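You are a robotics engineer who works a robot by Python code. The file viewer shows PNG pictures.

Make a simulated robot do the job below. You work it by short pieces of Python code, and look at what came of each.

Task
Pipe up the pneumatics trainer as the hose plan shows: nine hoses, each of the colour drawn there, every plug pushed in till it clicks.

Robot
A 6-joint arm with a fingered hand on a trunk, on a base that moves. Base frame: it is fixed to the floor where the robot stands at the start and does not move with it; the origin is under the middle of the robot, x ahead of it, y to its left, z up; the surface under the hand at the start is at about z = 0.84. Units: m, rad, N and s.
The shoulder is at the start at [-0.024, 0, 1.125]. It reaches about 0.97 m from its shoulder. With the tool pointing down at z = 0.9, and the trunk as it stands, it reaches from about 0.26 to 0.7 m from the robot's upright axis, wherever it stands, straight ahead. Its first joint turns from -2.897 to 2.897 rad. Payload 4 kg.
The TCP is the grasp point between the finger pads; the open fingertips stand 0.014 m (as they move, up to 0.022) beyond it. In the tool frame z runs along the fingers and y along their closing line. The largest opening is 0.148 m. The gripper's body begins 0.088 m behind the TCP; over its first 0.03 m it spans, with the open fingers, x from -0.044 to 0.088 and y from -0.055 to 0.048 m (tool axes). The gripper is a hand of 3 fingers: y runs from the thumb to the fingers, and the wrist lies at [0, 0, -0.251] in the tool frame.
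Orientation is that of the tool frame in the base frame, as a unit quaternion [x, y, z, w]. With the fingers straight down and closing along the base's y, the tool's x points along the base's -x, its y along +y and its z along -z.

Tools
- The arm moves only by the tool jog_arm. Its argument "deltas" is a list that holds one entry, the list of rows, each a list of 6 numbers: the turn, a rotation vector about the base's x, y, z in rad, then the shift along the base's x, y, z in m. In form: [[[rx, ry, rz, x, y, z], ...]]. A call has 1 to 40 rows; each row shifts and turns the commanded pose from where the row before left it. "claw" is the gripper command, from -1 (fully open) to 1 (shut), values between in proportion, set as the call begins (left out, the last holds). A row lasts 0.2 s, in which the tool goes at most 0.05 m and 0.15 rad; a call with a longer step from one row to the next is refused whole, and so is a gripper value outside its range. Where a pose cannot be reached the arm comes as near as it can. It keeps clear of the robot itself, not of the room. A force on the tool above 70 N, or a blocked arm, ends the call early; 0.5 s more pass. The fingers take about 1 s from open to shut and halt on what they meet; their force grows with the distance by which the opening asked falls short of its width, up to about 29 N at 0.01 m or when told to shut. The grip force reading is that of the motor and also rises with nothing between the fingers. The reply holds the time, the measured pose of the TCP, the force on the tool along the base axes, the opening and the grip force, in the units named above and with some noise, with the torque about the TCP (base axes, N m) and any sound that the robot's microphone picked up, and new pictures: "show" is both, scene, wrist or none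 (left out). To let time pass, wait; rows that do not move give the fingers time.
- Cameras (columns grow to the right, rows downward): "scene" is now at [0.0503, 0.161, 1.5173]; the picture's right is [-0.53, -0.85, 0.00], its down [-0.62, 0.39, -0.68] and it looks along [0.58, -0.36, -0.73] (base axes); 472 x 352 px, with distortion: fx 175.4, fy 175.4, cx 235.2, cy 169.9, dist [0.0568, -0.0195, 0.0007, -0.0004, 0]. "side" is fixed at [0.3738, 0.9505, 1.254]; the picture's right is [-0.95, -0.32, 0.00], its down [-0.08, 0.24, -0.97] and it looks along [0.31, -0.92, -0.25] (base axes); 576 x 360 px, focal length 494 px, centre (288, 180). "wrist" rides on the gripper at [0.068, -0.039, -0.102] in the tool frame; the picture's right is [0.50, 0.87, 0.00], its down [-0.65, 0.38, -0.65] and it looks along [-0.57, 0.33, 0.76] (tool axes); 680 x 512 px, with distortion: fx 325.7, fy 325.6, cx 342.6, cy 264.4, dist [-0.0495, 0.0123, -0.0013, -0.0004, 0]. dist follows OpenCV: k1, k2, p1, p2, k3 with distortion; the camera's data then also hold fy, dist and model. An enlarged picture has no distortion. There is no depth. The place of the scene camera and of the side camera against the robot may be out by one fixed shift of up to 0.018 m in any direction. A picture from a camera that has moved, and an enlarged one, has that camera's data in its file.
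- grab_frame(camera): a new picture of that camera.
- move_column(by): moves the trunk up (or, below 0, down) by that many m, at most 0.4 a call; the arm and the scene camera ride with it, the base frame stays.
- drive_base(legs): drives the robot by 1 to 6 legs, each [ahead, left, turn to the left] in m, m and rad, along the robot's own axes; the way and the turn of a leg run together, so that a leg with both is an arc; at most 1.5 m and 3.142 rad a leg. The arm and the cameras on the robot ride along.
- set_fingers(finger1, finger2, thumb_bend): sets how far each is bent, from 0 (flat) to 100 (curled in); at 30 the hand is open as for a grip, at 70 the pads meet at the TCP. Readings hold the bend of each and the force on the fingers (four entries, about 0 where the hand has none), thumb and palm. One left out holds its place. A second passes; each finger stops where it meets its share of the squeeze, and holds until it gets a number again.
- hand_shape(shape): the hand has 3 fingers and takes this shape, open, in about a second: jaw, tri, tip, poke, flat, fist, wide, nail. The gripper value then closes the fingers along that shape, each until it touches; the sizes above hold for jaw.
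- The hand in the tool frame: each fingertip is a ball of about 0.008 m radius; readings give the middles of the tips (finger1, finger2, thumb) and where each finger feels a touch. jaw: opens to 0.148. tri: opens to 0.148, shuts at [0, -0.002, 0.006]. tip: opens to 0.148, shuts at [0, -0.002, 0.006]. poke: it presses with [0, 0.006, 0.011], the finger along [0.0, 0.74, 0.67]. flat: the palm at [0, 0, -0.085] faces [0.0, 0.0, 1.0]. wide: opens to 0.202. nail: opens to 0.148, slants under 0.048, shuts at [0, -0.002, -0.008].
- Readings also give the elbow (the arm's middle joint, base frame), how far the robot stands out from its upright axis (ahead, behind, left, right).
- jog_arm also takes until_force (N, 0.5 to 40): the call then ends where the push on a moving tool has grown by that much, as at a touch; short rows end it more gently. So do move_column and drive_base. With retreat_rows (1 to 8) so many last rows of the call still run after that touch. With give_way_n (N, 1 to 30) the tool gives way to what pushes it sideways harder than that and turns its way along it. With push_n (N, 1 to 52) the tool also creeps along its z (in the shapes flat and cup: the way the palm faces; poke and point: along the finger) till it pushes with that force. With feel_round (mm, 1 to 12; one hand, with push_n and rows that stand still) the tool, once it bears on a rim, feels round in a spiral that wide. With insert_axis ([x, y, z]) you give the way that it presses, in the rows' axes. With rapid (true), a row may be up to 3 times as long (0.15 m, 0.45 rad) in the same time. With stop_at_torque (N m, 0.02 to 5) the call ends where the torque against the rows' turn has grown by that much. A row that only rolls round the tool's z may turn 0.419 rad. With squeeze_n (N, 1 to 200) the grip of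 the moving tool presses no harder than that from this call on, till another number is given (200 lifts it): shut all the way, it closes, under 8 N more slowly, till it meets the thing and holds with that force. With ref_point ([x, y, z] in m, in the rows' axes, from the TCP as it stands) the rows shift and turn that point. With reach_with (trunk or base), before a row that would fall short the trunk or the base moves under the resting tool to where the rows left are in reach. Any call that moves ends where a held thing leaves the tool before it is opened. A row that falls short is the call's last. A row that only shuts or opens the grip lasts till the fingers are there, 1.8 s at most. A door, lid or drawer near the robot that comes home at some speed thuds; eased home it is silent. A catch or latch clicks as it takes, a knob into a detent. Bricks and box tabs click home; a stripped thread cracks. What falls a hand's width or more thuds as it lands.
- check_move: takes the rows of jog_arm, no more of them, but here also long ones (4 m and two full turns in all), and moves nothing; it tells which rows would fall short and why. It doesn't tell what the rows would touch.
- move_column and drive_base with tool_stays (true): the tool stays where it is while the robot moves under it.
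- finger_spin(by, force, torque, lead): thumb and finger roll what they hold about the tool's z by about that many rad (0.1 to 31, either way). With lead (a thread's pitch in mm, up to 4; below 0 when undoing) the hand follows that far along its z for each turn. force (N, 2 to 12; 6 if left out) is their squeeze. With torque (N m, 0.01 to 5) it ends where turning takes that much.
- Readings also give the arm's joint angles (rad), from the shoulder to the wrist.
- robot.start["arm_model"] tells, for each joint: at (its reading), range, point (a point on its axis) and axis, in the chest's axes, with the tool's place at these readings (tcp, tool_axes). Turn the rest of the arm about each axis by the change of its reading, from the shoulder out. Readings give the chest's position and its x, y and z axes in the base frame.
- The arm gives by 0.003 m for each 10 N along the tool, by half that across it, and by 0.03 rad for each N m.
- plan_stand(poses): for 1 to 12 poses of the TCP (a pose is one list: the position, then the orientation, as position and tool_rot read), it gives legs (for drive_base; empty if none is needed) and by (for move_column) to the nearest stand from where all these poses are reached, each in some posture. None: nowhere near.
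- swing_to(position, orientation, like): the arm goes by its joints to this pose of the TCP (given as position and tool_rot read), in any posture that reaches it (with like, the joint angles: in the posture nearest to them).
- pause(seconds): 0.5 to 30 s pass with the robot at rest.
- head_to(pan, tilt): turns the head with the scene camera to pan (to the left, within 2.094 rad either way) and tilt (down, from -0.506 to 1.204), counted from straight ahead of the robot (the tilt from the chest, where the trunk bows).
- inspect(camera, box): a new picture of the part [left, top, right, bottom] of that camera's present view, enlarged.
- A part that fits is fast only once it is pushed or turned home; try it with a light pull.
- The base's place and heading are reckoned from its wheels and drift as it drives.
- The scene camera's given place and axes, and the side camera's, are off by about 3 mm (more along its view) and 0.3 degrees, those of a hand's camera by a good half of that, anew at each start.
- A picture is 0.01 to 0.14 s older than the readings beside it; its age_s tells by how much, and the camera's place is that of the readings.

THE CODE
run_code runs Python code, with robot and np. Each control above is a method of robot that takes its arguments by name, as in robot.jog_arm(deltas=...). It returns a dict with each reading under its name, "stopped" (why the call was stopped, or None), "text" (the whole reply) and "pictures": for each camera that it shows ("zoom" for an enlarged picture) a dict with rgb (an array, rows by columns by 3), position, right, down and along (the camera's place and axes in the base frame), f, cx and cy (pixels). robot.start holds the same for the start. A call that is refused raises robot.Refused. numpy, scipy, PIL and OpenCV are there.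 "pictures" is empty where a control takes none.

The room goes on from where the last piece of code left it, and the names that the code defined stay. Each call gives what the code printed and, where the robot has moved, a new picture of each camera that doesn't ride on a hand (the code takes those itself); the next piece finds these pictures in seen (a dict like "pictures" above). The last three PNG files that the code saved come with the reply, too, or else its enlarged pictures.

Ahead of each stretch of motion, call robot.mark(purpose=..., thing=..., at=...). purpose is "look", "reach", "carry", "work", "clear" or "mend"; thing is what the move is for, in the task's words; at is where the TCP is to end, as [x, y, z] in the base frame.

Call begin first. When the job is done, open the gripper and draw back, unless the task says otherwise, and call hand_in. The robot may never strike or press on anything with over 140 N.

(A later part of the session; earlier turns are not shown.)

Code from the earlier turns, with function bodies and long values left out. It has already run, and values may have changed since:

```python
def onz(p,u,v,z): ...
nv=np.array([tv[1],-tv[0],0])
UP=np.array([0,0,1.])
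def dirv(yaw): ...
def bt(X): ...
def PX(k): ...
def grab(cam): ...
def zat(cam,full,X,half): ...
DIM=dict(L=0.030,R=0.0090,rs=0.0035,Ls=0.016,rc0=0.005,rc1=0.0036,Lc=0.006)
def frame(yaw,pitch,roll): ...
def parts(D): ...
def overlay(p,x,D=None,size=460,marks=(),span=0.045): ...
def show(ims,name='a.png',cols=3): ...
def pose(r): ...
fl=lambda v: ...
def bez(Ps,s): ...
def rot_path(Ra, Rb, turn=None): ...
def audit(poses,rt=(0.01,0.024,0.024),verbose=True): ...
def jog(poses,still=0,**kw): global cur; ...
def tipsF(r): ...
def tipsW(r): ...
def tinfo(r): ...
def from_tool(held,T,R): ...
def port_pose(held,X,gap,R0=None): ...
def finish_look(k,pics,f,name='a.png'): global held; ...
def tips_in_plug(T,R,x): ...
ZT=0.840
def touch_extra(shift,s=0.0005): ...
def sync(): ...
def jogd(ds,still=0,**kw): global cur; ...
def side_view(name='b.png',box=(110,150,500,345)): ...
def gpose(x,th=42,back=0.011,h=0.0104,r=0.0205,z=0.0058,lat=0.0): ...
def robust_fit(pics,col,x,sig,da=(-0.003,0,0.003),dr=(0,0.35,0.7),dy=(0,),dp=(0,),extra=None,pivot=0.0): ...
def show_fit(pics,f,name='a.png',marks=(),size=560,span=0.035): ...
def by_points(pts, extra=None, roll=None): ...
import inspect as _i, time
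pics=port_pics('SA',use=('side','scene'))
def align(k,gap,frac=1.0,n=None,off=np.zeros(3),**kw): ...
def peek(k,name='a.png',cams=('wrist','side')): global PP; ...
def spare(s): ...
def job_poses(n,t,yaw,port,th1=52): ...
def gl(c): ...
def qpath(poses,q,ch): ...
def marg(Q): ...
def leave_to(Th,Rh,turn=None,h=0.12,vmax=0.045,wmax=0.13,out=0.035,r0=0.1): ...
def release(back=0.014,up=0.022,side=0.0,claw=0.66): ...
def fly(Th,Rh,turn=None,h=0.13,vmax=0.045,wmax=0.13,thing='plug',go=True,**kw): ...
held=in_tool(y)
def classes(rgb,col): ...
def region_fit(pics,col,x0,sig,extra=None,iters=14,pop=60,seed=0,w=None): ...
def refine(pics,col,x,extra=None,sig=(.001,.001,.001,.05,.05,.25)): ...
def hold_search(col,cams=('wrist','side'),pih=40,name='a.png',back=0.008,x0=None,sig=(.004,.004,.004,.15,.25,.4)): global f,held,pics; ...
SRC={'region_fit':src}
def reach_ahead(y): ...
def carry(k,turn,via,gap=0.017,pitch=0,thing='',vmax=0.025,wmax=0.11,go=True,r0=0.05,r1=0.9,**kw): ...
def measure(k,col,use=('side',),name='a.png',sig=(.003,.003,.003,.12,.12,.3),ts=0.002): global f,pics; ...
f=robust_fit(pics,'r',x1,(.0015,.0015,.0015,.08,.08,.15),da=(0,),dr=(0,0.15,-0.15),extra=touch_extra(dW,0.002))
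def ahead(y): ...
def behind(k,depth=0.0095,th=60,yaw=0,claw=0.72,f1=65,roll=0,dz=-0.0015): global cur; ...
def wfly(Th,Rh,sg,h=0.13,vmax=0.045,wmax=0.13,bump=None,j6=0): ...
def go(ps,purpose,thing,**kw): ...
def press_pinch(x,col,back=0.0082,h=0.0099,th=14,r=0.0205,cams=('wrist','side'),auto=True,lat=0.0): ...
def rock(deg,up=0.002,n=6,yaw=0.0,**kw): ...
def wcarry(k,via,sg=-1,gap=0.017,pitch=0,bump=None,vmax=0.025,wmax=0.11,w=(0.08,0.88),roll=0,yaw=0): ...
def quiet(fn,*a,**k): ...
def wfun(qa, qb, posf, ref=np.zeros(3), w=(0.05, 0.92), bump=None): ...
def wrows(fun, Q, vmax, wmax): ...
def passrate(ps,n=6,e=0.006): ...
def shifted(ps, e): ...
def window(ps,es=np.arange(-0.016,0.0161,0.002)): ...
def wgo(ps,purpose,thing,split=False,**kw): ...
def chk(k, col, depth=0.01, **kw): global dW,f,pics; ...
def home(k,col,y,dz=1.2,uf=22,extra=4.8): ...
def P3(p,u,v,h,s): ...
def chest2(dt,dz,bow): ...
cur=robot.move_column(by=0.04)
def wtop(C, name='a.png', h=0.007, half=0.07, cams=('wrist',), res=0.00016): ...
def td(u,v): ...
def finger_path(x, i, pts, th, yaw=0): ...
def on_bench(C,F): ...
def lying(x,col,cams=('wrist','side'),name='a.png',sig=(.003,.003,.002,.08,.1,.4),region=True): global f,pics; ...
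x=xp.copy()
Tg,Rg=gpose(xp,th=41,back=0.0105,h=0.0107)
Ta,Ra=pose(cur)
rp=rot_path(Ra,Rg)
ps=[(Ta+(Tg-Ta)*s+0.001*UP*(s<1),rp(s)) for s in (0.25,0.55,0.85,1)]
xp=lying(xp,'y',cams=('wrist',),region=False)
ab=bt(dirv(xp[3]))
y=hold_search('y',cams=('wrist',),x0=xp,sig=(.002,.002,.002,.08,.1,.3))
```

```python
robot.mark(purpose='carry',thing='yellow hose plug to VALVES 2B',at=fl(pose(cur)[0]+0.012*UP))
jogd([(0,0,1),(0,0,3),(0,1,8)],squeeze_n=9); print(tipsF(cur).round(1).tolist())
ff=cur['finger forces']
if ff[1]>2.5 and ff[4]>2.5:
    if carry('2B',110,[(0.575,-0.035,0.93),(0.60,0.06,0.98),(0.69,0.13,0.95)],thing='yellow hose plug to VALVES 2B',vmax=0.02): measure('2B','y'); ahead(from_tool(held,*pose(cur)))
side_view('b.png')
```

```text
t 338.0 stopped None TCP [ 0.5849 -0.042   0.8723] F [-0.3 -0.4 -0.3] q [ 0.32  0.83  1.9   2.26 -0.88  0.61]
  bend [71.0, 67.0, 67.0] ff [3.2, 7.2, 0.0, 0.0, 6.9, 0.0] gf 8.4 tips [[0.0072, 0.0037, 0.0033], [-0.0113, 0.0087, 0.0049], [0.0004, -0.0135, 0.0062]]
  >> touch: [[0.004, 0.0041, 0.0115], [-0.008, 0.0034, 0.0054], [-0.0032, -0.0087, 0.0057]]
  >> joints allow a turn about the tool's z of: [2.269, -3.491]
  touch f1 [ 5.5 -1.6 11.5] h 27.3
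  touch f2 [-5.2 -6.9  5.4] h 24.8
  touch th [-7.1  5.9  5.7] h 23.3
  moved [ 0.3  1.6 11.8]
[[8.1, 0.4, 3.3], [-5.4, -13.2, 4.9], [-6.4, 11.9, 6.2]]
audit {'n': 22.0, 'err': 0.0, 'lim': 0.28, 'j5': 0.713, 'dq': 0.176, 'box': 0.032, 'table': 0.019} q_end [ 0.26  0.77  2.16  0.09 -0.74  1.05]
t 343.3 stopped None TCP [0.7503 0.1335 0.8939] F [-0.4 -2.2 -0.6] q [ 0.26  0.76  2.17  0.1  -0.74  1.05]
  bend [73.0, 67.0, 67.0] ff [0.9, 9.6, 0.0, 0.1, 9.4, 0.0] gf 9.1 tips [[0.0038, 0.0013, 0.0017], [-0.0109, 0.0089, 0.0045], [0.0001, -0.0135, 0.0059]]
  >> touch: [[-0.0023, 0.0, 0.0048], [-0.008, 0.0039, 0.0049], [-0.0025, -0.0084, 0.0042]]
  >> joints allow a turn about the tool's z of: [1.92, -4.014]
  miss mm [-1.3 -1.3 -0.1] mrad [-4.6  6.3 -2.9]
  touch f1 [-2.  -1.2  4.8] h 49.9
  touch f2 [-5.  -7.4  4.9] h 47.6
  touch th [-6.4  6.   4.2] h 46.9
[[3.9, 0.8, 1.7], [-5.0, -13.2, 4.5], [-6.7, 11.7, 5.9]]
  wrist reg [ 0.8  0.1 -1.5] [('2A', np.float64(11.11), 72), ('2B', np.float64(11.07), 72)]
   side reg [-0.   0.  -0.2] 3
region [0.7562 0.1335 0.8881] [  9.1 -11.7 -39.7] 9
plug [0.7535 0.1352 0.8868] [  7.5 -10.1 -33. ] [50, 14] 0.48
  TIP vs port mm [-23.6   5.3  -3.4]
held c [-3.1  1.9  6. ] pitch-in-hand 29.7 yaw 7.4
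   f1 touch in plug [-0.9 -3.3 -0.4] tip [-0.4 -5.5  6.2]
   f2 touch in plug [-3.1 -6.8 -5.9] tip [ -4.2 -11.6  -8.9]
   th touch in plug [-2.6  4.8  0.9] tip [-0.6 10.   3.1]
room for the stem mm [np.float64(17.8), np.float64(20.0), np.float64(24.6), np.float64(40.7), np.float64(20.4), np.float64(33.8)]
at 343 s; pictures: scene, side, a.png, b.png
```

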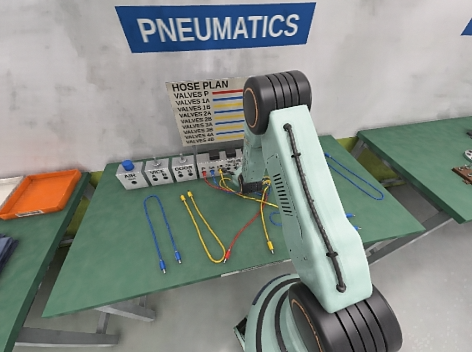

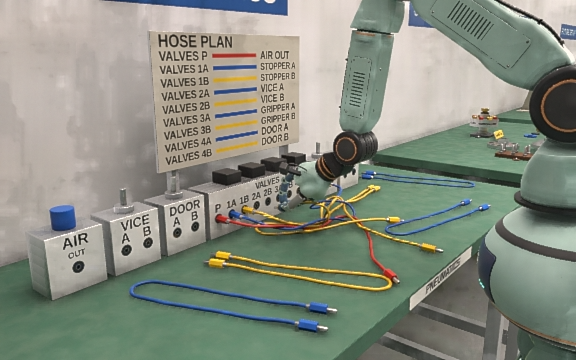

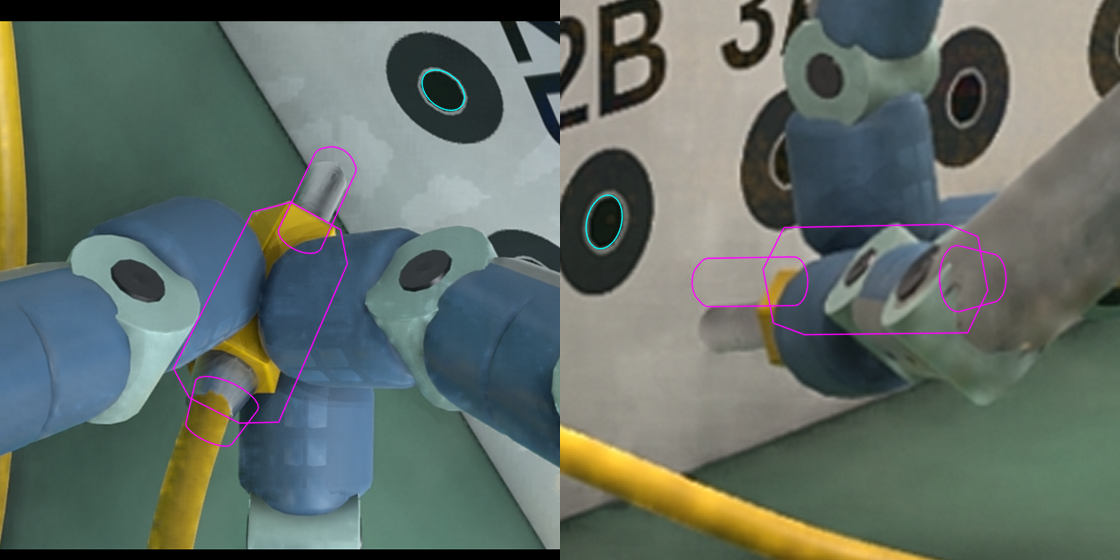

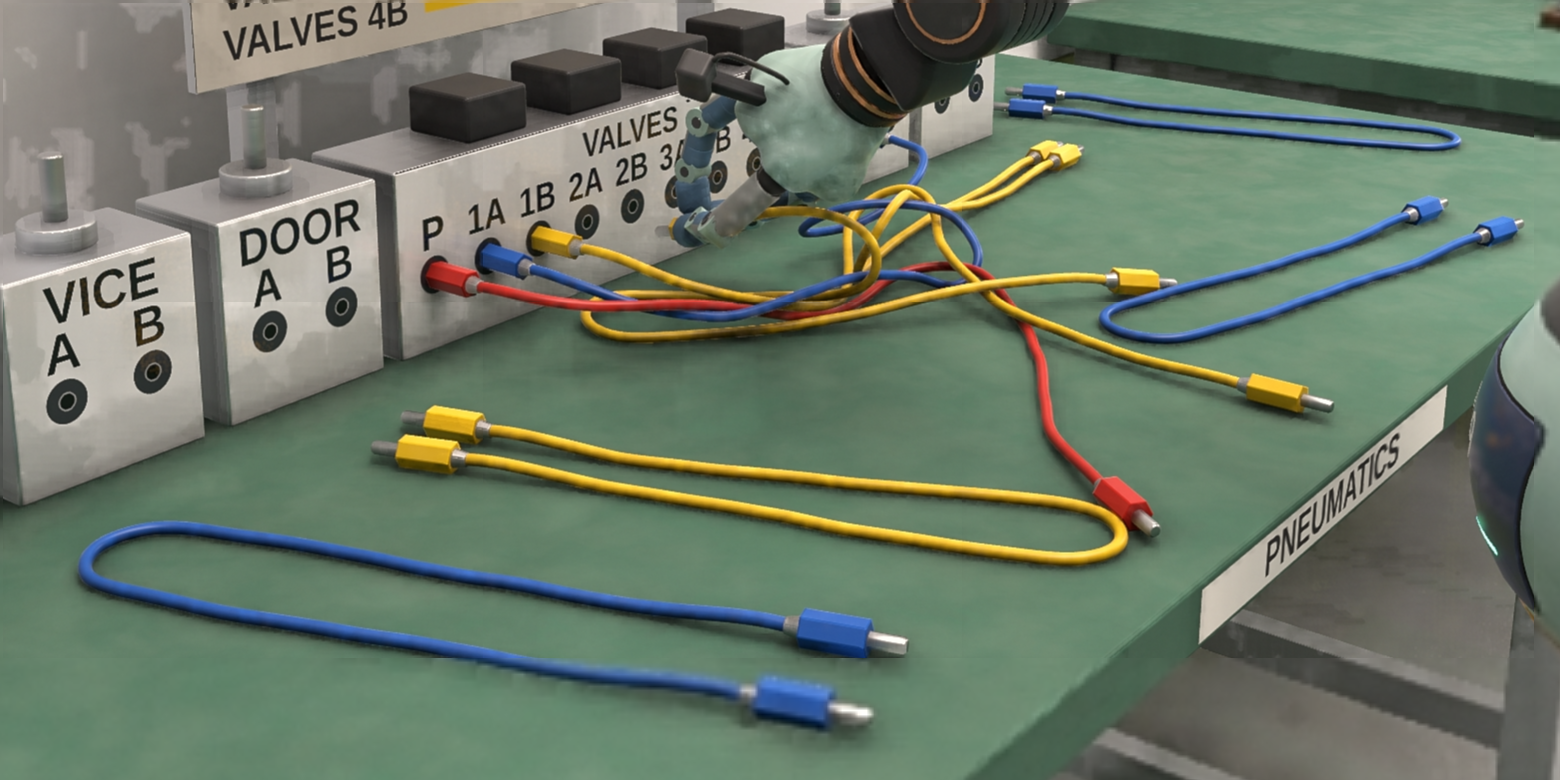

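```python
def refit(k,col,pts,rolls=(0,0.25,0.5,0.75),ts=0.004):
    global f
    ex=touch_extra(dW,ts); x1=by_points(pts,extra=ex,roll=0.0); print('points',bt(x1[:3]),np.degrees(x1[3:]).round(1))
    f=robust_fit(pics,col,x1,(.0012,.0012,.0012,.06,.06,.2),da=(0,),dr=rolls,extra=ex); finish_look(k,pics,f); x=from_tool(held,*pose(cur)); print(tips_in_plug(*pose(cur),np.r_[x[:5],0]).round(1).tolist()); ahead(x)
refit('2B','y',[(30,334,168),(-20,213,398),(30,706,332)])
```

```text
point res [-0.4  0.4  0.1 -0.1 -0.3 -0.3]
points [0.7593 0.132  0.8795] [  1.  -15.2   0. ]
plug [0.7581 0.1321 0.88  ] [  0.9 -15.8  25.7] [62, 48] 0.32
  TIP vs port mm [-19.4  -1.2 -13.1]
held c [-5.4 -1.2 13.9] pitch-in-hand 24.0 yaw 0.8
   f1 touch in plug [-6.9  3.1  6.1] tip [-7.3  7.7 11.3]
   f2 touch in plug [-8.2 -3.7  6.3] tip [-8.6 -8.9  8.9]
   th touch in plug [-9.2  7.9 -0.4] tip [-7.7 12.6 -3.8]
[[-3.4, 2.1, 15.0], [-7.1, -11.9, 6.4], [-6.8, 13.0, 4.1]]
room for the stem mm [np.float64(25.1), np.float64(29.2), np.float64(28.6), np.float64(43.3), np.float64(27.7), np.float64(42.5)]
at 343 s; pictures: a.png
```

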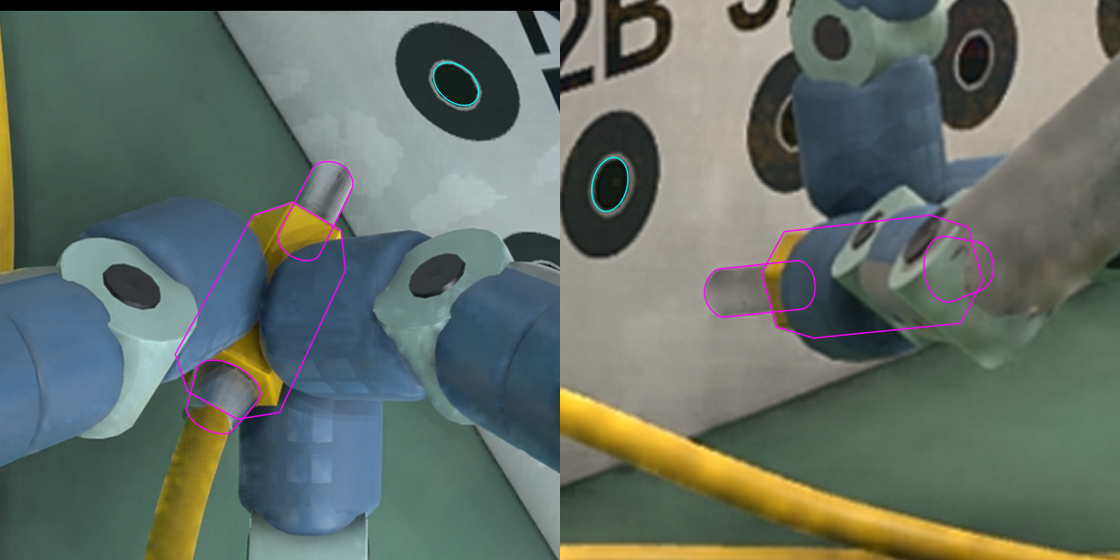

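```python
robot.mark(purpose='carry',thing='yellow hose plug to VALVES 2B',at=fl(port_pose(held,PX('2B')-dW,0.012,pose(cur)[1])[0]))
align('2B',0.012); tinfo(cur); measure('2B','y',sig=(.002,.002,.002,.08,.1,.2),ts=0.004)
```

```text
audit {'n': 5.0, 'err': 0.0, 'lim': 0.365, 'j5': 0.798, 'dq': 0.132, 'box': 0.033, 'table': 0.031} q_end [ 0.24  0.91  2.2   0.13 -1.19  1.07]
t 344.8 stopped None TCP [0.7538 0.1361 0.8951] F [1.1 0.1 0.4] q [ 0.24  0.91  2.2   0.12 -1.2   1.08]
  bend [72.0, 67.0, 67.0] ff [0.8, 9.6, 0.0, 0.1, 9.2, 0.0] gf 8.6 tips [[0.0038, 0.0027, 0.0016], [-0.011, 0.0086, 0.005], [0.0001, -0.0135, 0.0059]]
  >> touch: [[-0.0023, -0.0002, 0.0045], [-0.008, 0.004, 0.0053], [-0.0021, -0.0075, 0.0057]]
  >> joints allow a turn about the tool's z of: [1.92, -4.014]
  miss mm [ 0.7  1.1 -1.9] mrad [ 5.9 -1.8  8.6]
  touch f1 [-2.1 -1.   4.5] h 51.2
  touch f2 [-4.9 -7.5  5.3] h 48.3
  touch th [-5.6  5.4  5.7] h 47.6
  wrist reg [ 1.7 -1.   0.3] [('2A', np.float64(11.17), 72), ('2B', np.float64(11.13), 69)]
   side reg [-0.   0.  -0.2] 2
region [0.7651 0.1338 0.884 ] [-1.1 -2.4 21. ] 129
plug [0.7647 0.1345 0.8841] [ 0.6 -3.8 26.7] [70, 58] 0.36
  TIP vs port mm [-11.8   1.   -2.8]
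held c [-6.  -0.9 13.8] pitch-in-hand 20.2 yaw 1.2
   f1 touch in plug [-7.4  3.1  6.2] tip [-7.8  6.9 12.5]
   f2 touch in plug [-7.7 -4.   6.4] tip [-8.2 -9.   8.7]
   th touch in plug [-7.3  7.2  0. ] tip [-7.4 12.4 -3.8]
at 345 s; pictures: scene, side, a.png
```

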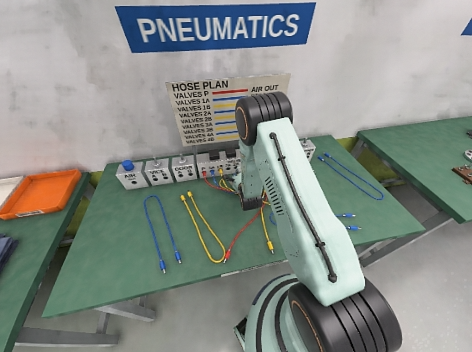

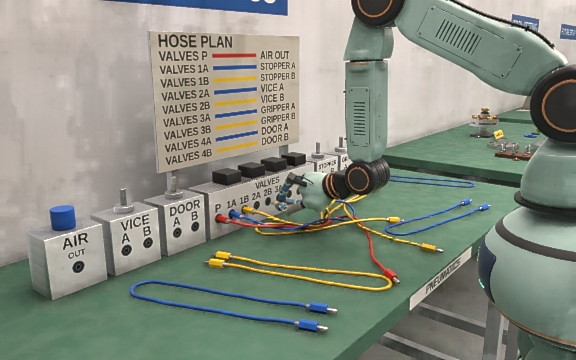

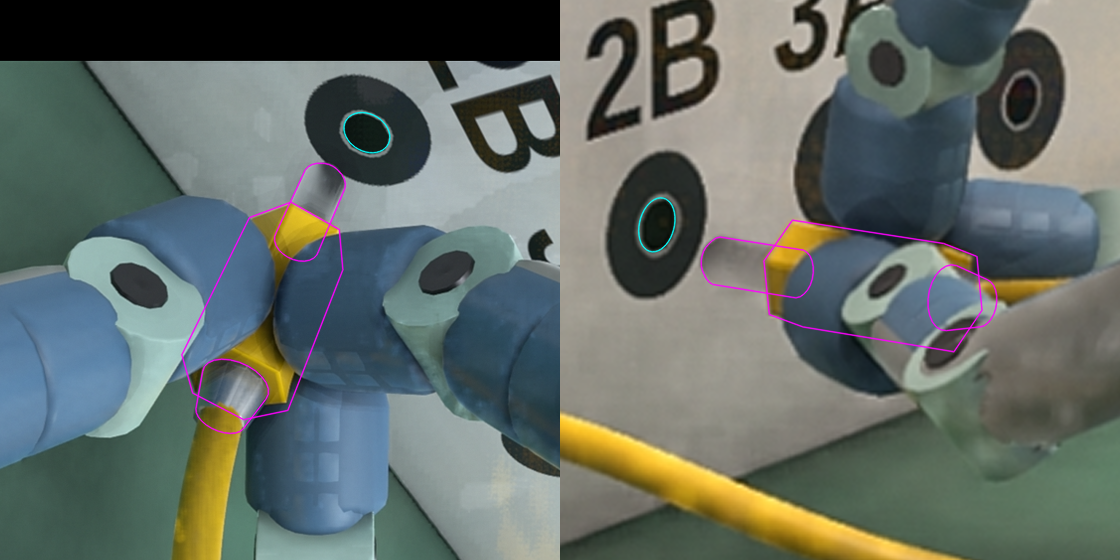

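```python
def enter(k,depth=0.011,uf=5,g0=0.004,frac=1.0,**kw):
    Ta,Ra=pose(cur); X=PX(k)-dW; _,Rb=port_pose(held,X,g0,Ra); rp=rot_path(Ra,Rb); tipT=held[0]+0.030*held[1][:,0]; Ca=Ta+Ra@tipT; Cb=X-g0*nv; Rb=rp(frac)
    n=max(2,int(np.ceil(np.linalg.norm(Cb-Ca)/0.004))); ps=[]
    for s in np.arange(1,n+1)/n:
        u=min(1,s*1.4); d=Cb-Ca; dn=(d@nv)*nv; ps.append((Ca+dn*s+(d-dn)*u-rp(u*frac)@tipT,rp(u*frac)))
    a=Rb@held[1][:,0]; side=a-(a@nv)*nv
    m=int(np.ceil((depth+g0)/0.002)); ps+=[(Cb-Rb@tipT+nv*(depth+g0)*i/m+0.5*side*max(0,(depth+g0)*i/m-g0),Rb) for i in range(1,m+1)]
    robot.mark(purpose='work',thing='push the plug into '+k,at=fl(ps[-1][0]))
    audit(ps); jog(ps,until_force=uf,**kw); sync(); tinfo(cur); x=from_tool(held,*pose(cur)); print('tip depth by held',(bt(x[:3]+0.03*frame(*x[3:])[:,0]-X)*1e3).round(1),tipsF(cur).round(1).tolist())
enter('2B',depth=0.012,uf=6,frac=0.0); peek('2B')
```

```text
audit {'n': 11.0, 'err': 0.0, 'lim': 0.373, 'j5': 1.124, 'dq': 0.014, 'box': 0.009, 'table': 0.031} q_end [ 0.25  0.91  2.13  0.12 -1.12  1.07]
t 348.0 stopped stopped in row 11: the force on the tool changed by as much as was asked; the commanded pose now lies on the row's line, as far along as the tool got TCP [0.7747 0.1349 0.8983] F [-1.3 -0.7  0.4] q [ 0.25  0.91  2.14  0.11 -1.13  1.07]
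  bend [72.0, 67.0, 67.0] ff [0.5, 10.2, 0.0, 0.1, 9.8, 0.0] gf 9.2 tips [[0.0036, 0.0016, 0.0014], [-0.011, 0.0086, 0.005], [0.0001, -0.0128, 0.0048]]
  >> touch: [[-0.0015, 0.0004, 0.004], [-0.0096, 0.0044, 0.0054], [-0.0017, -0.0079, 0.0041]]
  >> joints allow a turn about the tool's z of: [1.92, -4.014]
  >> stopped in row 11: the force on the tool changed by as much as was asked; the commanded pose now lies on the row's line, as far along as the tool got
  miss mm [-2.  -0.5  0.9] mrad [-0.9 -2.8  1. ]
  touch f1 [-1.1 -1.1  4. ] h 55.5
  touch f2 [-6.1 -8.6  5.4] h 50.3
  touch th [-5.4  6.   4.1] h 51.5
tip depth by held [10.6 -0.8  0.4] [[3.9, 0.4, 1.4], [-5.2, -12.9, 5.0], [-6.3, 11.1, 4.8]]
at 348 s; pictures: scene, side, a.png
```

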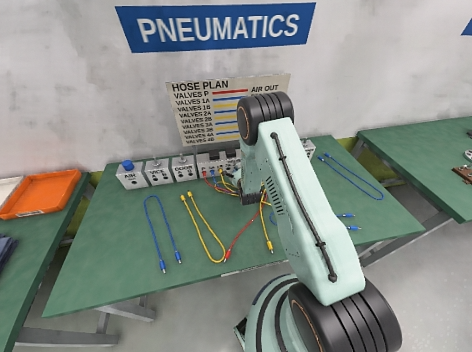

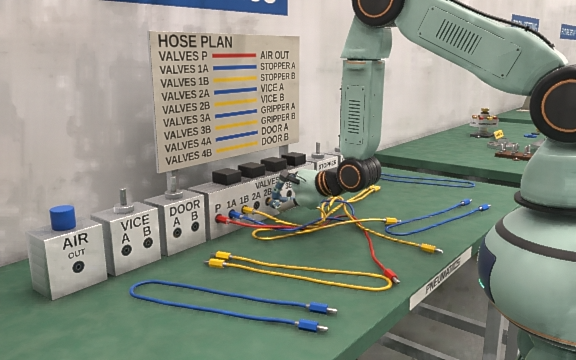

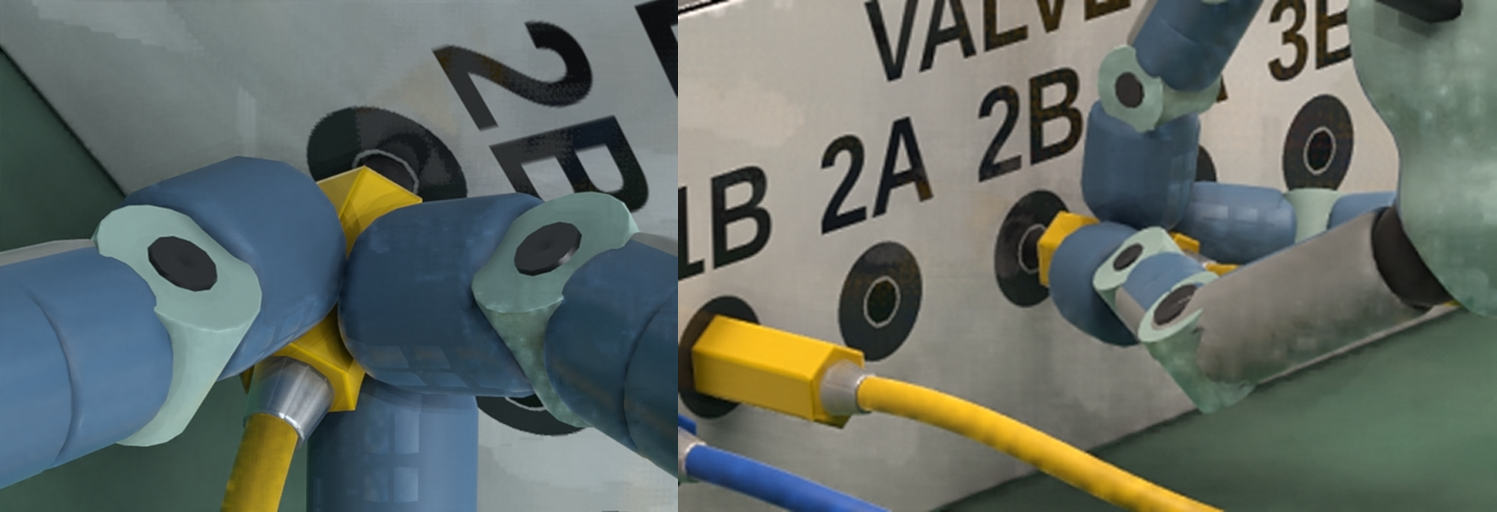

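```python
behind('2B',th=60,slip=0.0,dz=-0.0005); y=chk('2B','y')
```

```text
audit {'n': 4.0, 'err': 0.0, 'lim': 0.386, 'j5': 1.008, 'dq': 0.061, 'box': 0.012, 'table': 0.03} q_end [ 0.26  0.86  2.18  0.1  -1.01  1.06]
t 349.9 stopped None TCP [0.7573 0.134  0.8923] F [-0.4  0.4  0.2] q [ 0.26  0.85  2.19  0.1  -1.02  1.06]
  bend [67.0, 65.0, 64.0] ff [0.1, 0.0, 0.1, 0.0, 0.1, 0.0] gf 0.1 tips [[0.0138, 0.0077, 0.0042], [-0.0144, 0.0099, 0.0053], [-0.0003, -0.0173, 0.0058]]
  >> joints allow a turn about the tool's z of: [1.92, -4.014]
  miss mm [ 0.2  0.4 -1.4] mrad [ 1.2 -1.9 -0.2]
t 351.4 stopped None TCP [0.7572 0.1339 0.8924] F [-1.4  0.1 -0.3] q [ 0.26  0.85  2.19  0.1  -1.02  1.06]
  bend [65.0, 67.0, 70.0] ff [0.1, 0.0, 0.0, 0.0, 0.0, 0.0] gf 0.1 tips [[0.0146, 0.0093, 0.0053], [-0.0111, 0.008, 0.007], [-0.0007, -0.01, 0.0063]]
  >> mean force: [-0.53, -0.33, 0.1]
depth wrist 10.4 side 8.7 tips in plug [[-16.6, 2.1, 21.2], [-27.3, -8.9, 0.5], [-26.6, 11.9, 0.8]] tilt [ 3.3 -1.6]
at 352 s; pictures: scene, side, a.png
```

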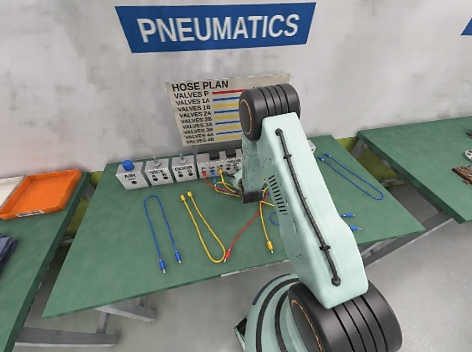

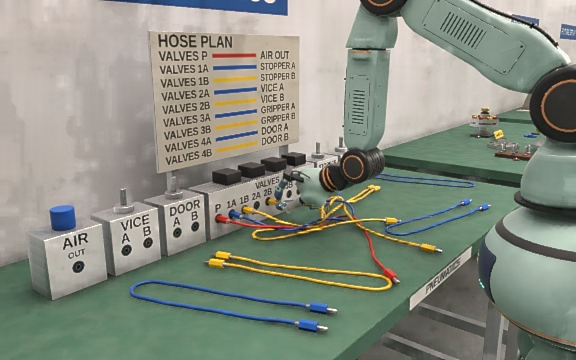

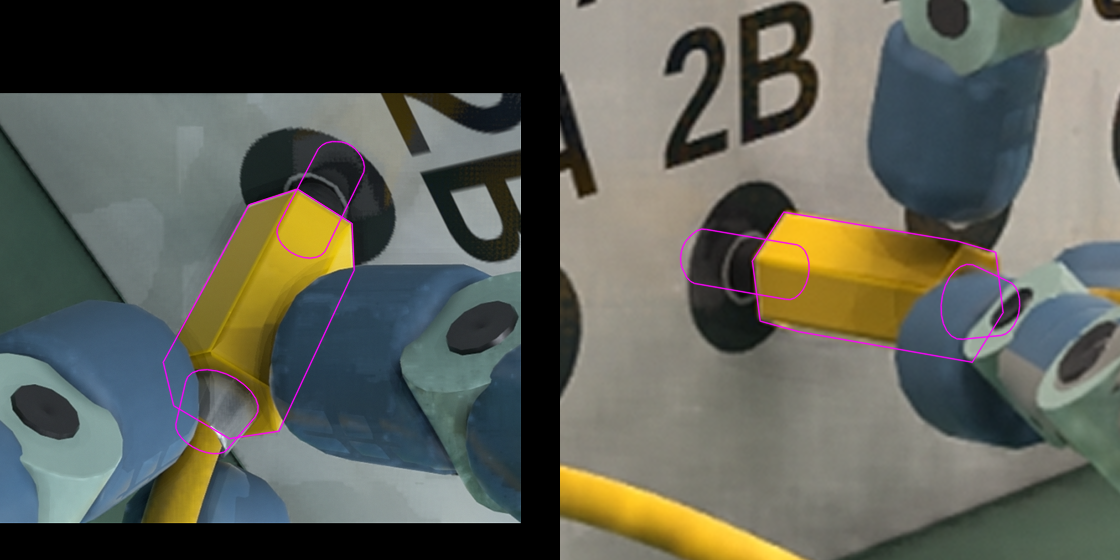

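```python
s_=_i.getsource(home).replace("dt=-tp[1];","dt=-(tp[1]-35*np.sin(y[3])*0.7);"); SRC['home']=s_; exec(s_)
y=home('2B','y',y,dz=0.3,extra=6)
side_view('b.png')
```

```text
push 19.2 side -0.0 up -0.2
t 354.2 stopped stopped in row 10: the force on the tool changed by as much as was asked; the commanded pose now lies on the row's line, as far along as the tool got TCP [0.7633 0.1353 0.8922] F [-5.7 -1.4  0.2] q [ 0.25  0.86  2.16  0.11 -0.99  1.06]
  bend [65.0, 68.0, 68.0] ff [0.1, 0.3, 0.0, 0.0, 0.0, 0.0] gf 0.2 tips [[0.0146, 0.0093, 0.0053], [-0.0104, 0.0044, 0.0066], [0.0, -0.0114, 0.0067]]
  >> touch: [-, [-0.0071, 0.0054, 0.0144], -]
  >> joints allow a turn about the tool's z of: [1.92, -4.014]
  >> stopped in row 10: the force on the tool changed by as much as was asked; the commanded pose now lies on the row's line, as far along as the tool got
  touch f2 [-3.4 -8.2 14.4] h 42.0
  moved [ 5.8  1.5 -2. ]
[[17.3, -0.8, 5.3], [-6.8, -9.0, 6.6], [-5.7, 9.9, 6.7]]
depth wrist 11.9 side 10.9 tips in plug [[-12.4, 1.5, 21.1], [-23.7, -6.4, -0.4], [-22.5, 12.4, 0.5]] tilt [ 1.6 -0. ]
at 354 s; pictures: scene, side, a.png, b.png
```

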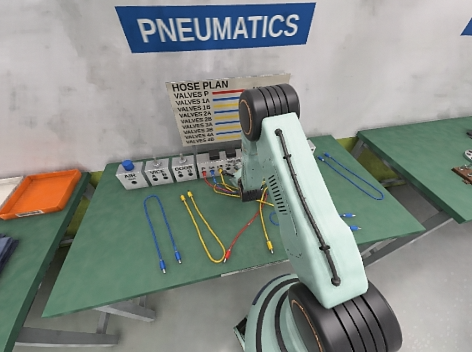

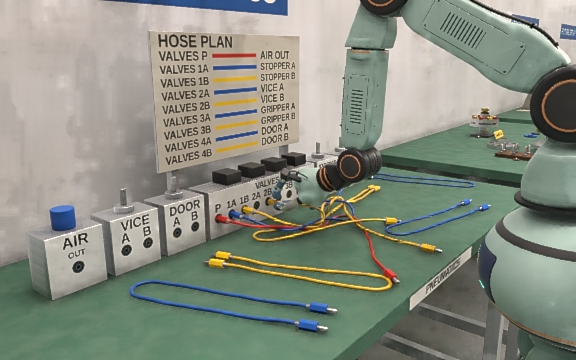

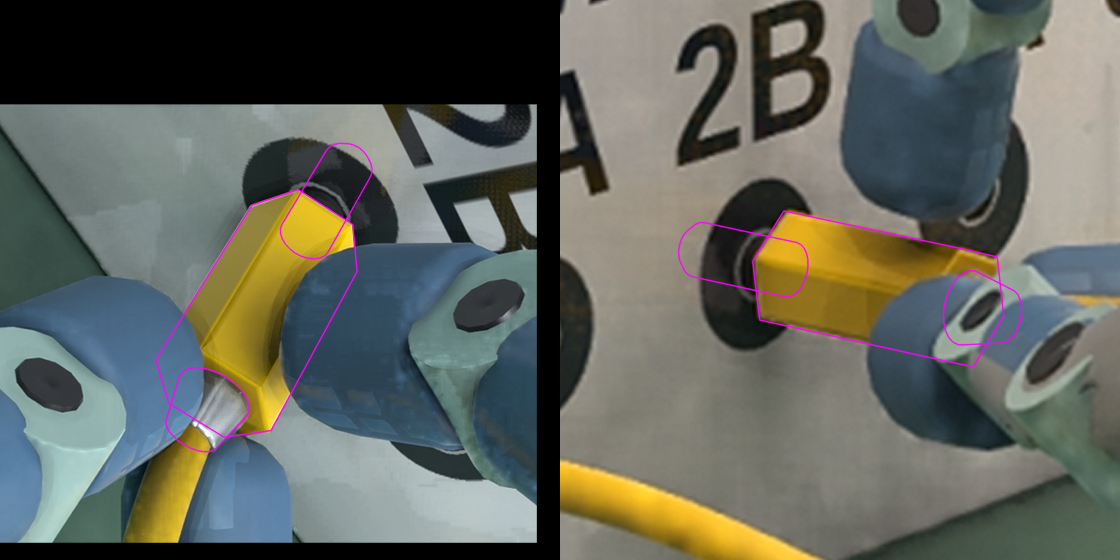

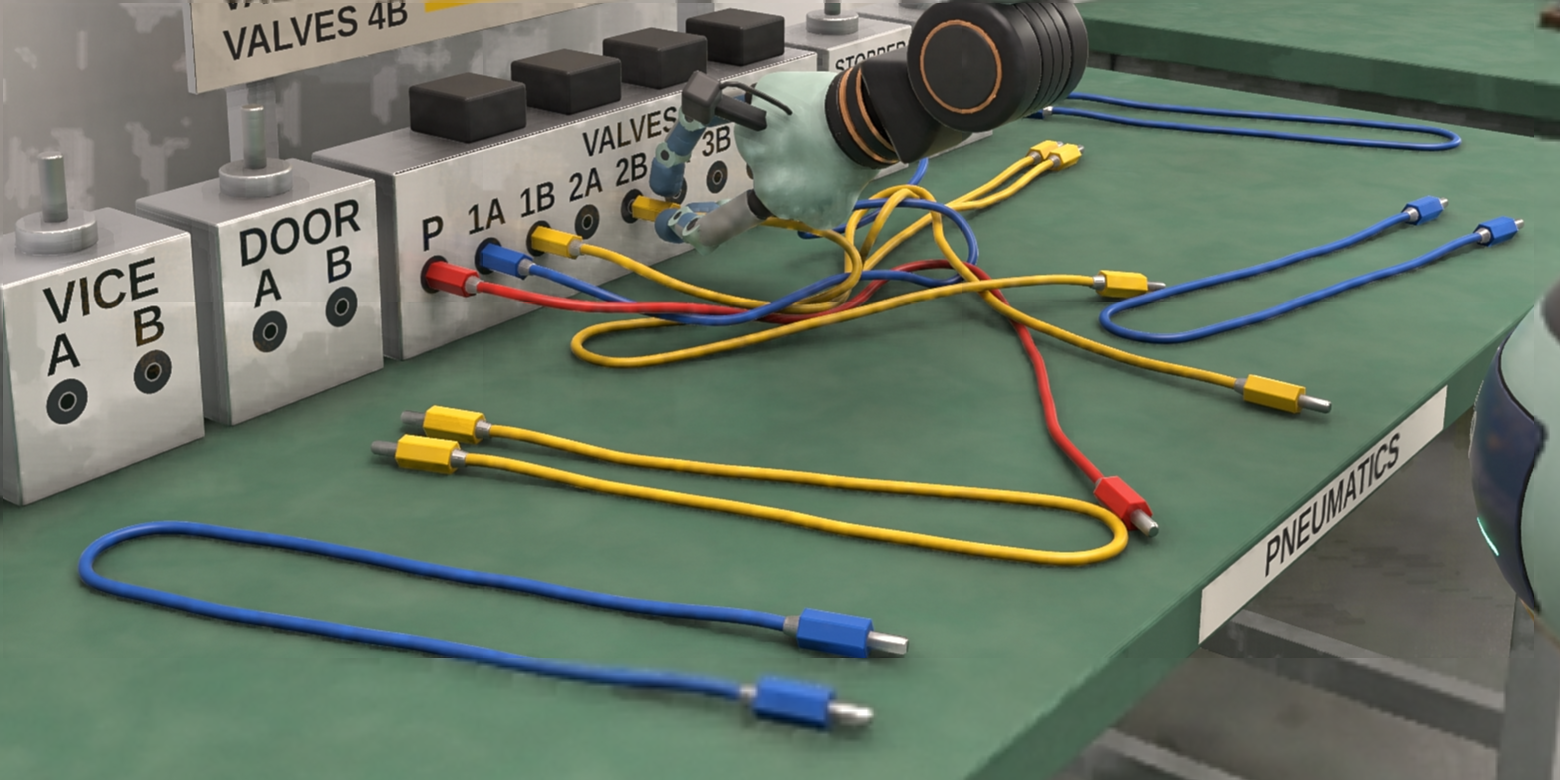

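```python
robot.mark(purpose='work',thing='push the plug home in 2B',at=fl(pose(cur)[0]+0.008*nv))
jogd([(-1.5,-2.2,0)],still=1,squeeze_n=5); print(cur['moment'])
y=chk('2B','y',depth=0.011)
```

```text
t 355.1 stopped None TCP [0.7623 0.1334 0.8938] F [-4.   0.7 -0.2] q [ 0.26  0.86  2.17  0.1  -1.    1.06]
  bend [65.0, 67.0, 69.0] ff [0.0, 0.1, 0.0, 0.1, 0.1, 0.1] gf 0.2 tips [[0.0146, 0.0093, 0.0053], [-0.0097, 0.0045, 0.0074], [0.0012, -0.0104, 0.0062]]
  >> joints allow a turn about the tool's z of: [1.92, -4.014]
  moved [-0.9 -1.5  0.8]
[-0.02, -0.01, 0.02]
depth wrist 11.1 side 10.1 tips in plug [[-12.7, 0.8, 21.2], [-23.0, -6.7, -0.2], [-22.0, 11.6, 2.1]] tilt [ 3.2 -0.8]
at 355 s; pictures: scene, side, a.png
```

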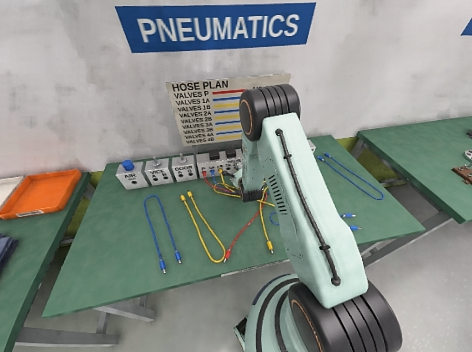

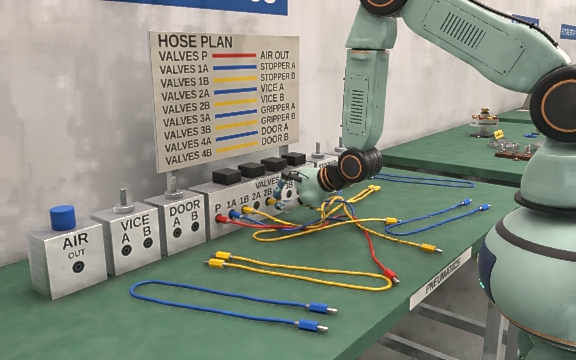

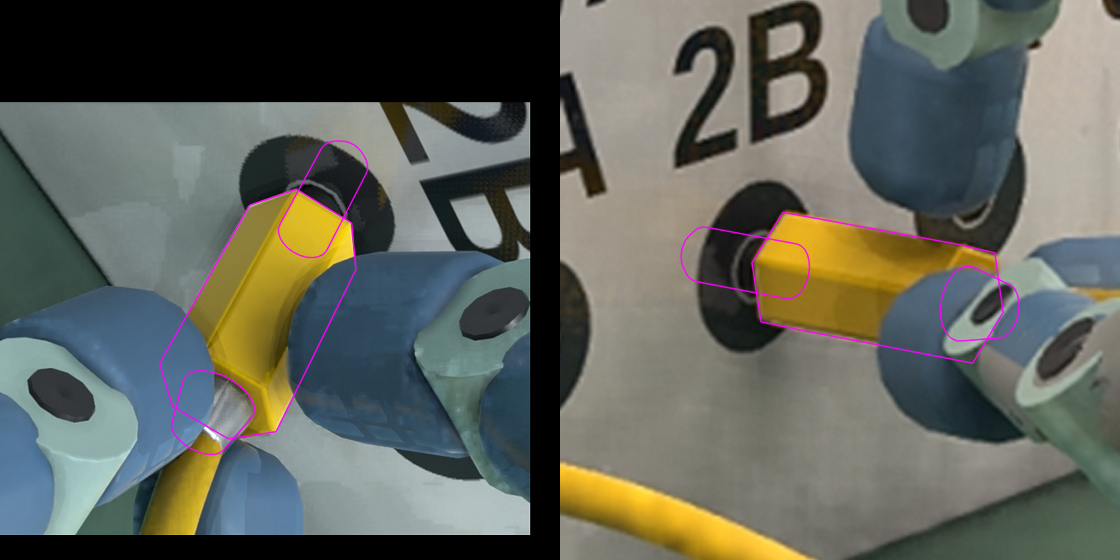

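```python
jogd([(1.5,0,0)]*9,until_force=26); print(tipsF(cur).round(1).tolist())
y=chk('2B','y',depth=0.015)
```

```text
t 357.4 stopped None TCP [0.7692 0.1333 0.8918] F [-16.    2.3   0.8] q [ 0.26  0.86  2.14  0.1  -0.96  1.06]
  bend [65.0, 67.0, 69.0] ff [0.0, 2.2, 0.0, 0.1, 6.4, 0.0] gf 4.5 tips [[0.0146, 0.0093, 0.0053], [-0.0112, 0.0058, 0.0068], [0.0005, -0.009, 0.0056]]
  >> touch: [-, [-0.0069, 0.0052, 0.0133], [0.0015, -0.0062, 0.0101]]
  >> joints allow a turn about the tool's z of: [1.92, -4.014]
  >> heard: snap
  touch f2 [-3.4 -8.  13.3] h 42.2
  touch th [-1.8  6.1 10.1] h 45.1
  moved [ 7.  0. -1.]
[[17.3, -0.8, 5.3], [-6.8, -10.6, 6.8], [-4.1, 8.0, 5.6]]
depth wrist 13.3 side 15.3 tips in plug [[-7.8, -0.2, 18.8], [-19.2, -9.6, -2.7], [-17.9, 9.1, 0.2]] tilt [ 2.9 -0.1]
at 358 s; pictures: scene, side, a.png
```

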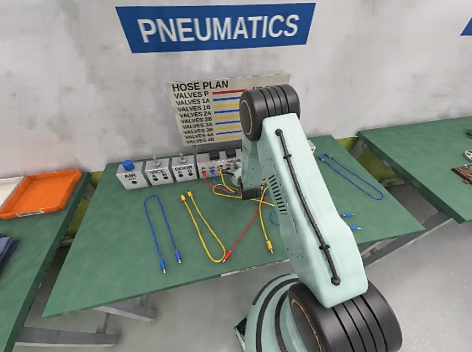

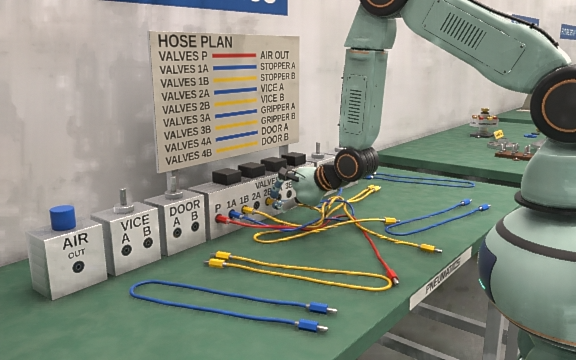

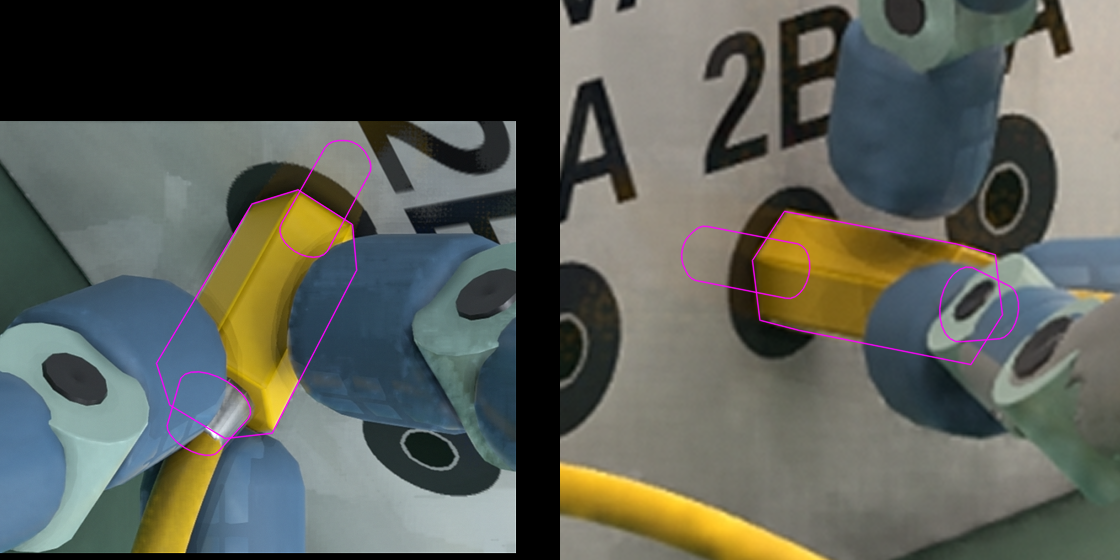

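```python
s_=SRC['home'].replace("squeeze_n=14","squeeze_n=5").replace("uf=22","uf=26"); SRC['home']=s_; exec(s_)
x=np.r_[onz(grab('side'),110+1122/4,150+284/4,ZT+0.008),np.radians(-127),-0.07,0]; print(bt(x[:3]))
xp=lying(x,'y',cams=('side',),sig=(.003,.003,.001,.05,.05,.3))
release()
T1,R1=gpose(xp,th=25,back=0.028,h=0.045)
ps=wfly(T1,R1,+1,h=0.13); wgo(ps,'reach','yellow hose plug')
wtop(xp[:3]-0.015*dirv(xp[3]),name='b.png')
xp=lying(xp,'y',cams=('wrist','side','scene'))
```

```text
[ 0.5465 -0.0221  0.848 ]
plug [ 0.546  -0.0159  0.8496] [-120.8  -11.4    1.3] [117] 0.29
[[-248.2, 126.6, 55.4], [-234.0, 122.3, 33.9], [-250.3, 113.0, 36.8]] [64.9 43.4 46.3]
t 358.6 stopped None TCP [0.7581 0.1322 0.9149] F [-0.1  0.2  0.2] q [ 0.26  0.79  2.2   0.1  -0.97  1.06]
  bend [63.0, 63.0, 63.0] ff [0.1, 0.0, 0.0, 0.0, 0.0, 0.0] gf 0.0 tips [[0.0179, 0.01, 0.007], [-0.0174, 0.0101, 0.0051], [-0.0006, -0.0208, 0.0062]]
  >> joints allow a turn about the tool's z of: [1.92, -4.014]
  moved [-9.6 -1.5 22. ]
q [ 0.26  0.8   2.21  0.1  -0.98  1.06] -> [ 0.37  0.64  2.04 -0.56  0.7  -2.65] margin [0.21 3.  ] rows 38 clear [0.045 0.034]
.........#####.........
t 366.6 stopped None TCP [0.5565 0.0047 0.8948] F [-0.4 -0.8 -0.8] q [ 0.36  0.64  2.04 -0.56  0.7  -2.65]
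  bend [63.0, 63.0, 63.0] ff [0.1, 0.0, 0.0, 0.1, 0.1, 0.0] gf 0.0 tips [[0.0179, 0.01, 0.007], [-0.0174, 0.0101, 0.0051], [-0.0006, -0.0208, 0.0062]]
  >> joints allow a turn about the tool's z of: [5.585, -0.349]
  miss mm [-0.4  2.4  0.2] mrad [ 0.1 -2.6  0.1]
plug [ 0.5468 -0.0155  0.8496] [-122.5  -11.8    1. ] [156, 118, 77] 0.34
[[-0.8, -0.8, 47.3], [-28.7, -19.4, 36.1], [-30.1, 15.8, 34.8]] [56.9 45.7 44.4]
at 367 s; pictures: scene, side, b.png, a.png
```

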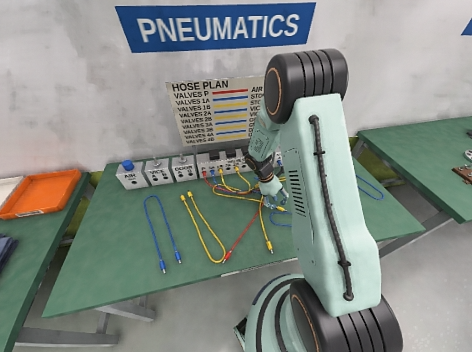

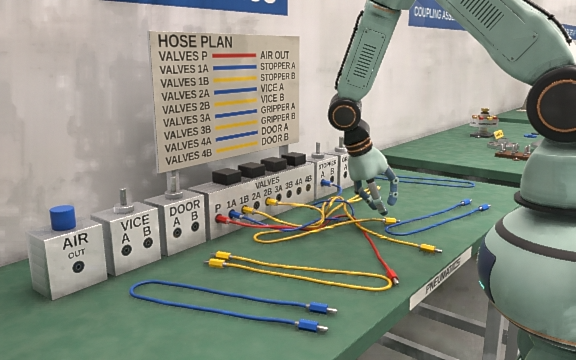

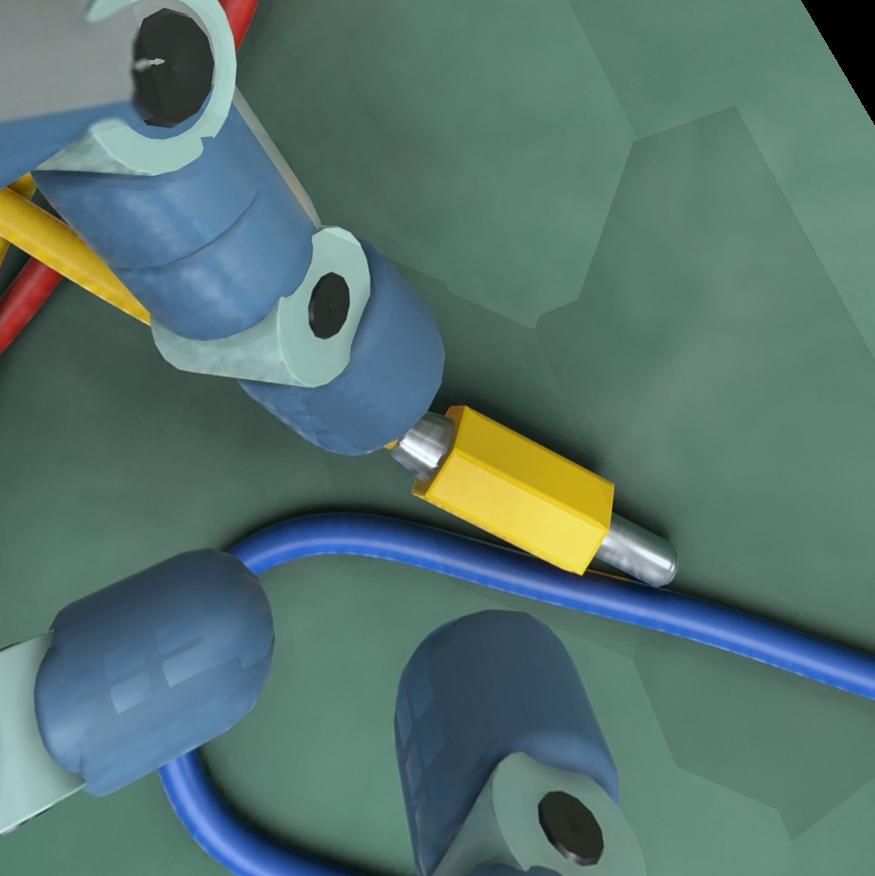

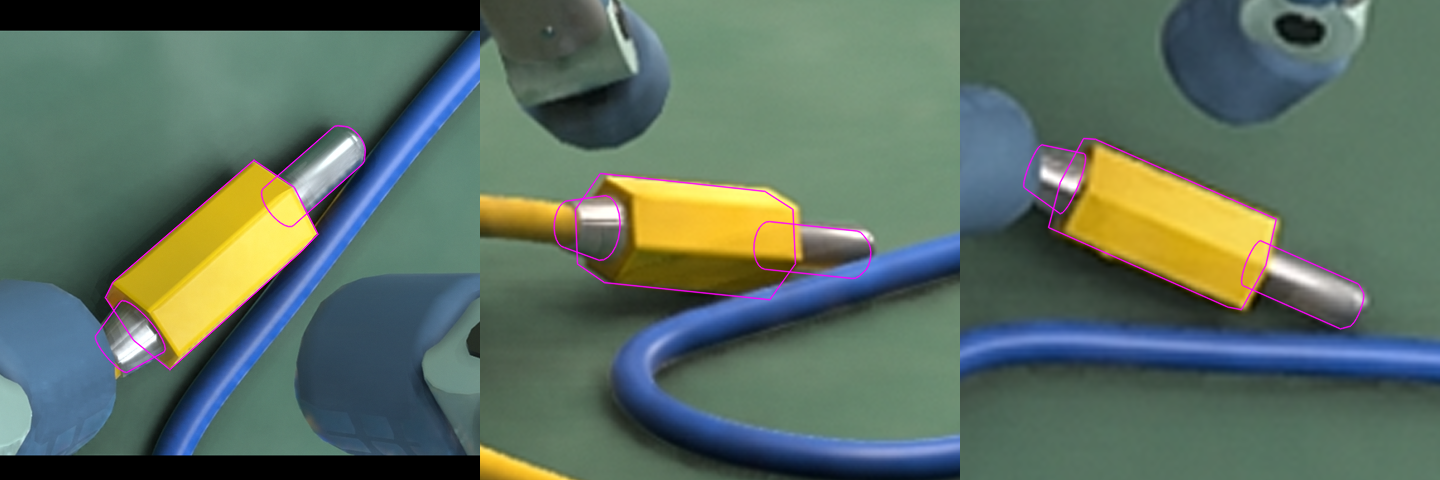

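```python
def tdh(u,v,h=0.003):
    X=td(u,v); o=grab('wrist')['position']; return o+(X-o)*(ZT+h-o[2])/(X[2]-o[2])
Ff=frame(xp[3],0,0); print([(Ff.T@(tdh(*uv)-xp[:3])*1e3).round(1)[:2].tolist() for uv in((180,770),(245,558),(300,536),(360,533),(450,556),(550,583),(700,622))])
print([(Ff.T@(tdh(*uv,h=h)-xp[:3])*1e3).round(1)[:2].tolist() for uv,h in(((20,310),0.003),((50,270),0.003),((240,20),0.012),((100,280),0.016),((0,215),0.016))])
```

```text
[[-20.1, -71.3], [-29.8, -36.3], [-24.1, -28.4], [-16.1, -22.7], [-1.6, -17.9], [14.6, -12.8], [38.8, -5.0]]
[[-82.8, -21.8], [-82.2, -13.7], [-75.3, 39.3], [-70.9, -4.4], [-88.9, -4.2]]
at 367 s; pictures: none, as the robot has not moved
```

```python
T1,R1=gpose(xp,th=40,back=0.042,h=0.0112); T2,_=gpose(xp,th=40,back=0.0108,h=0.0110); Ta,Ra=pose(cur); rp=rot_path(Ra,R1)
ps=[(bez([Ta,T1+0.015*UP,T1],s),rp(min(1,s*1.15))) for s in (0.25,0.55,0.85)]+[(T1+(T2-T1)*s,R1) for s in (0.03,0.2,0.42,0.64,0.85,1)]; audit(ps)
go(ps,'reach','yellow hose plug'); tinfo(cur)
xp=lying(xp,'y',cams=('wrist',))
```

```text
audit {'n': 9.0, 'err': 0.0, 'lim': 0.424, 'j5': 0.775, 'dq': 0.094, 'box': 0.115, 'table': -0.001} q_end [ 0.3   0.84  1.9  -0.69  0.91 -2.45]
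t 368.7 stopped None TCP [ 0.5499 -0.0106  0.8625] F [-0.3  0.1 -0.1] q [ 0.3   0.83  1.91 -0.69  0.91 -2.45]
  bend [63.0, 63.0, 63.0] ff [0.0, 0.1, 0.1, 0.0, 0.1, 0.0] gf 0.1 tips [[0.0179, 0.01, 0.007], [-0.0182, 0.0095, 0.0062], [-0.0006, -0.0208, 0.0062]]
  >> joints allow a turn about the tool's z of: [5.411, -0.524]
  miss mm [-0.6 -0.8  0.5] mrad [ 5.5 -1.2  5.1]
plug [ 0.546  -0.0154  0.85  ] [-122.2  -11.     0.5] [140] 0.34
[[13.9, 1.4, 21.5], [-10.8, -16.2, 1.9], [-10.8, 18.8, 2.0]] [31.4 11.9 11.9]
at 369 s; pictures: scene, side, a.png
```

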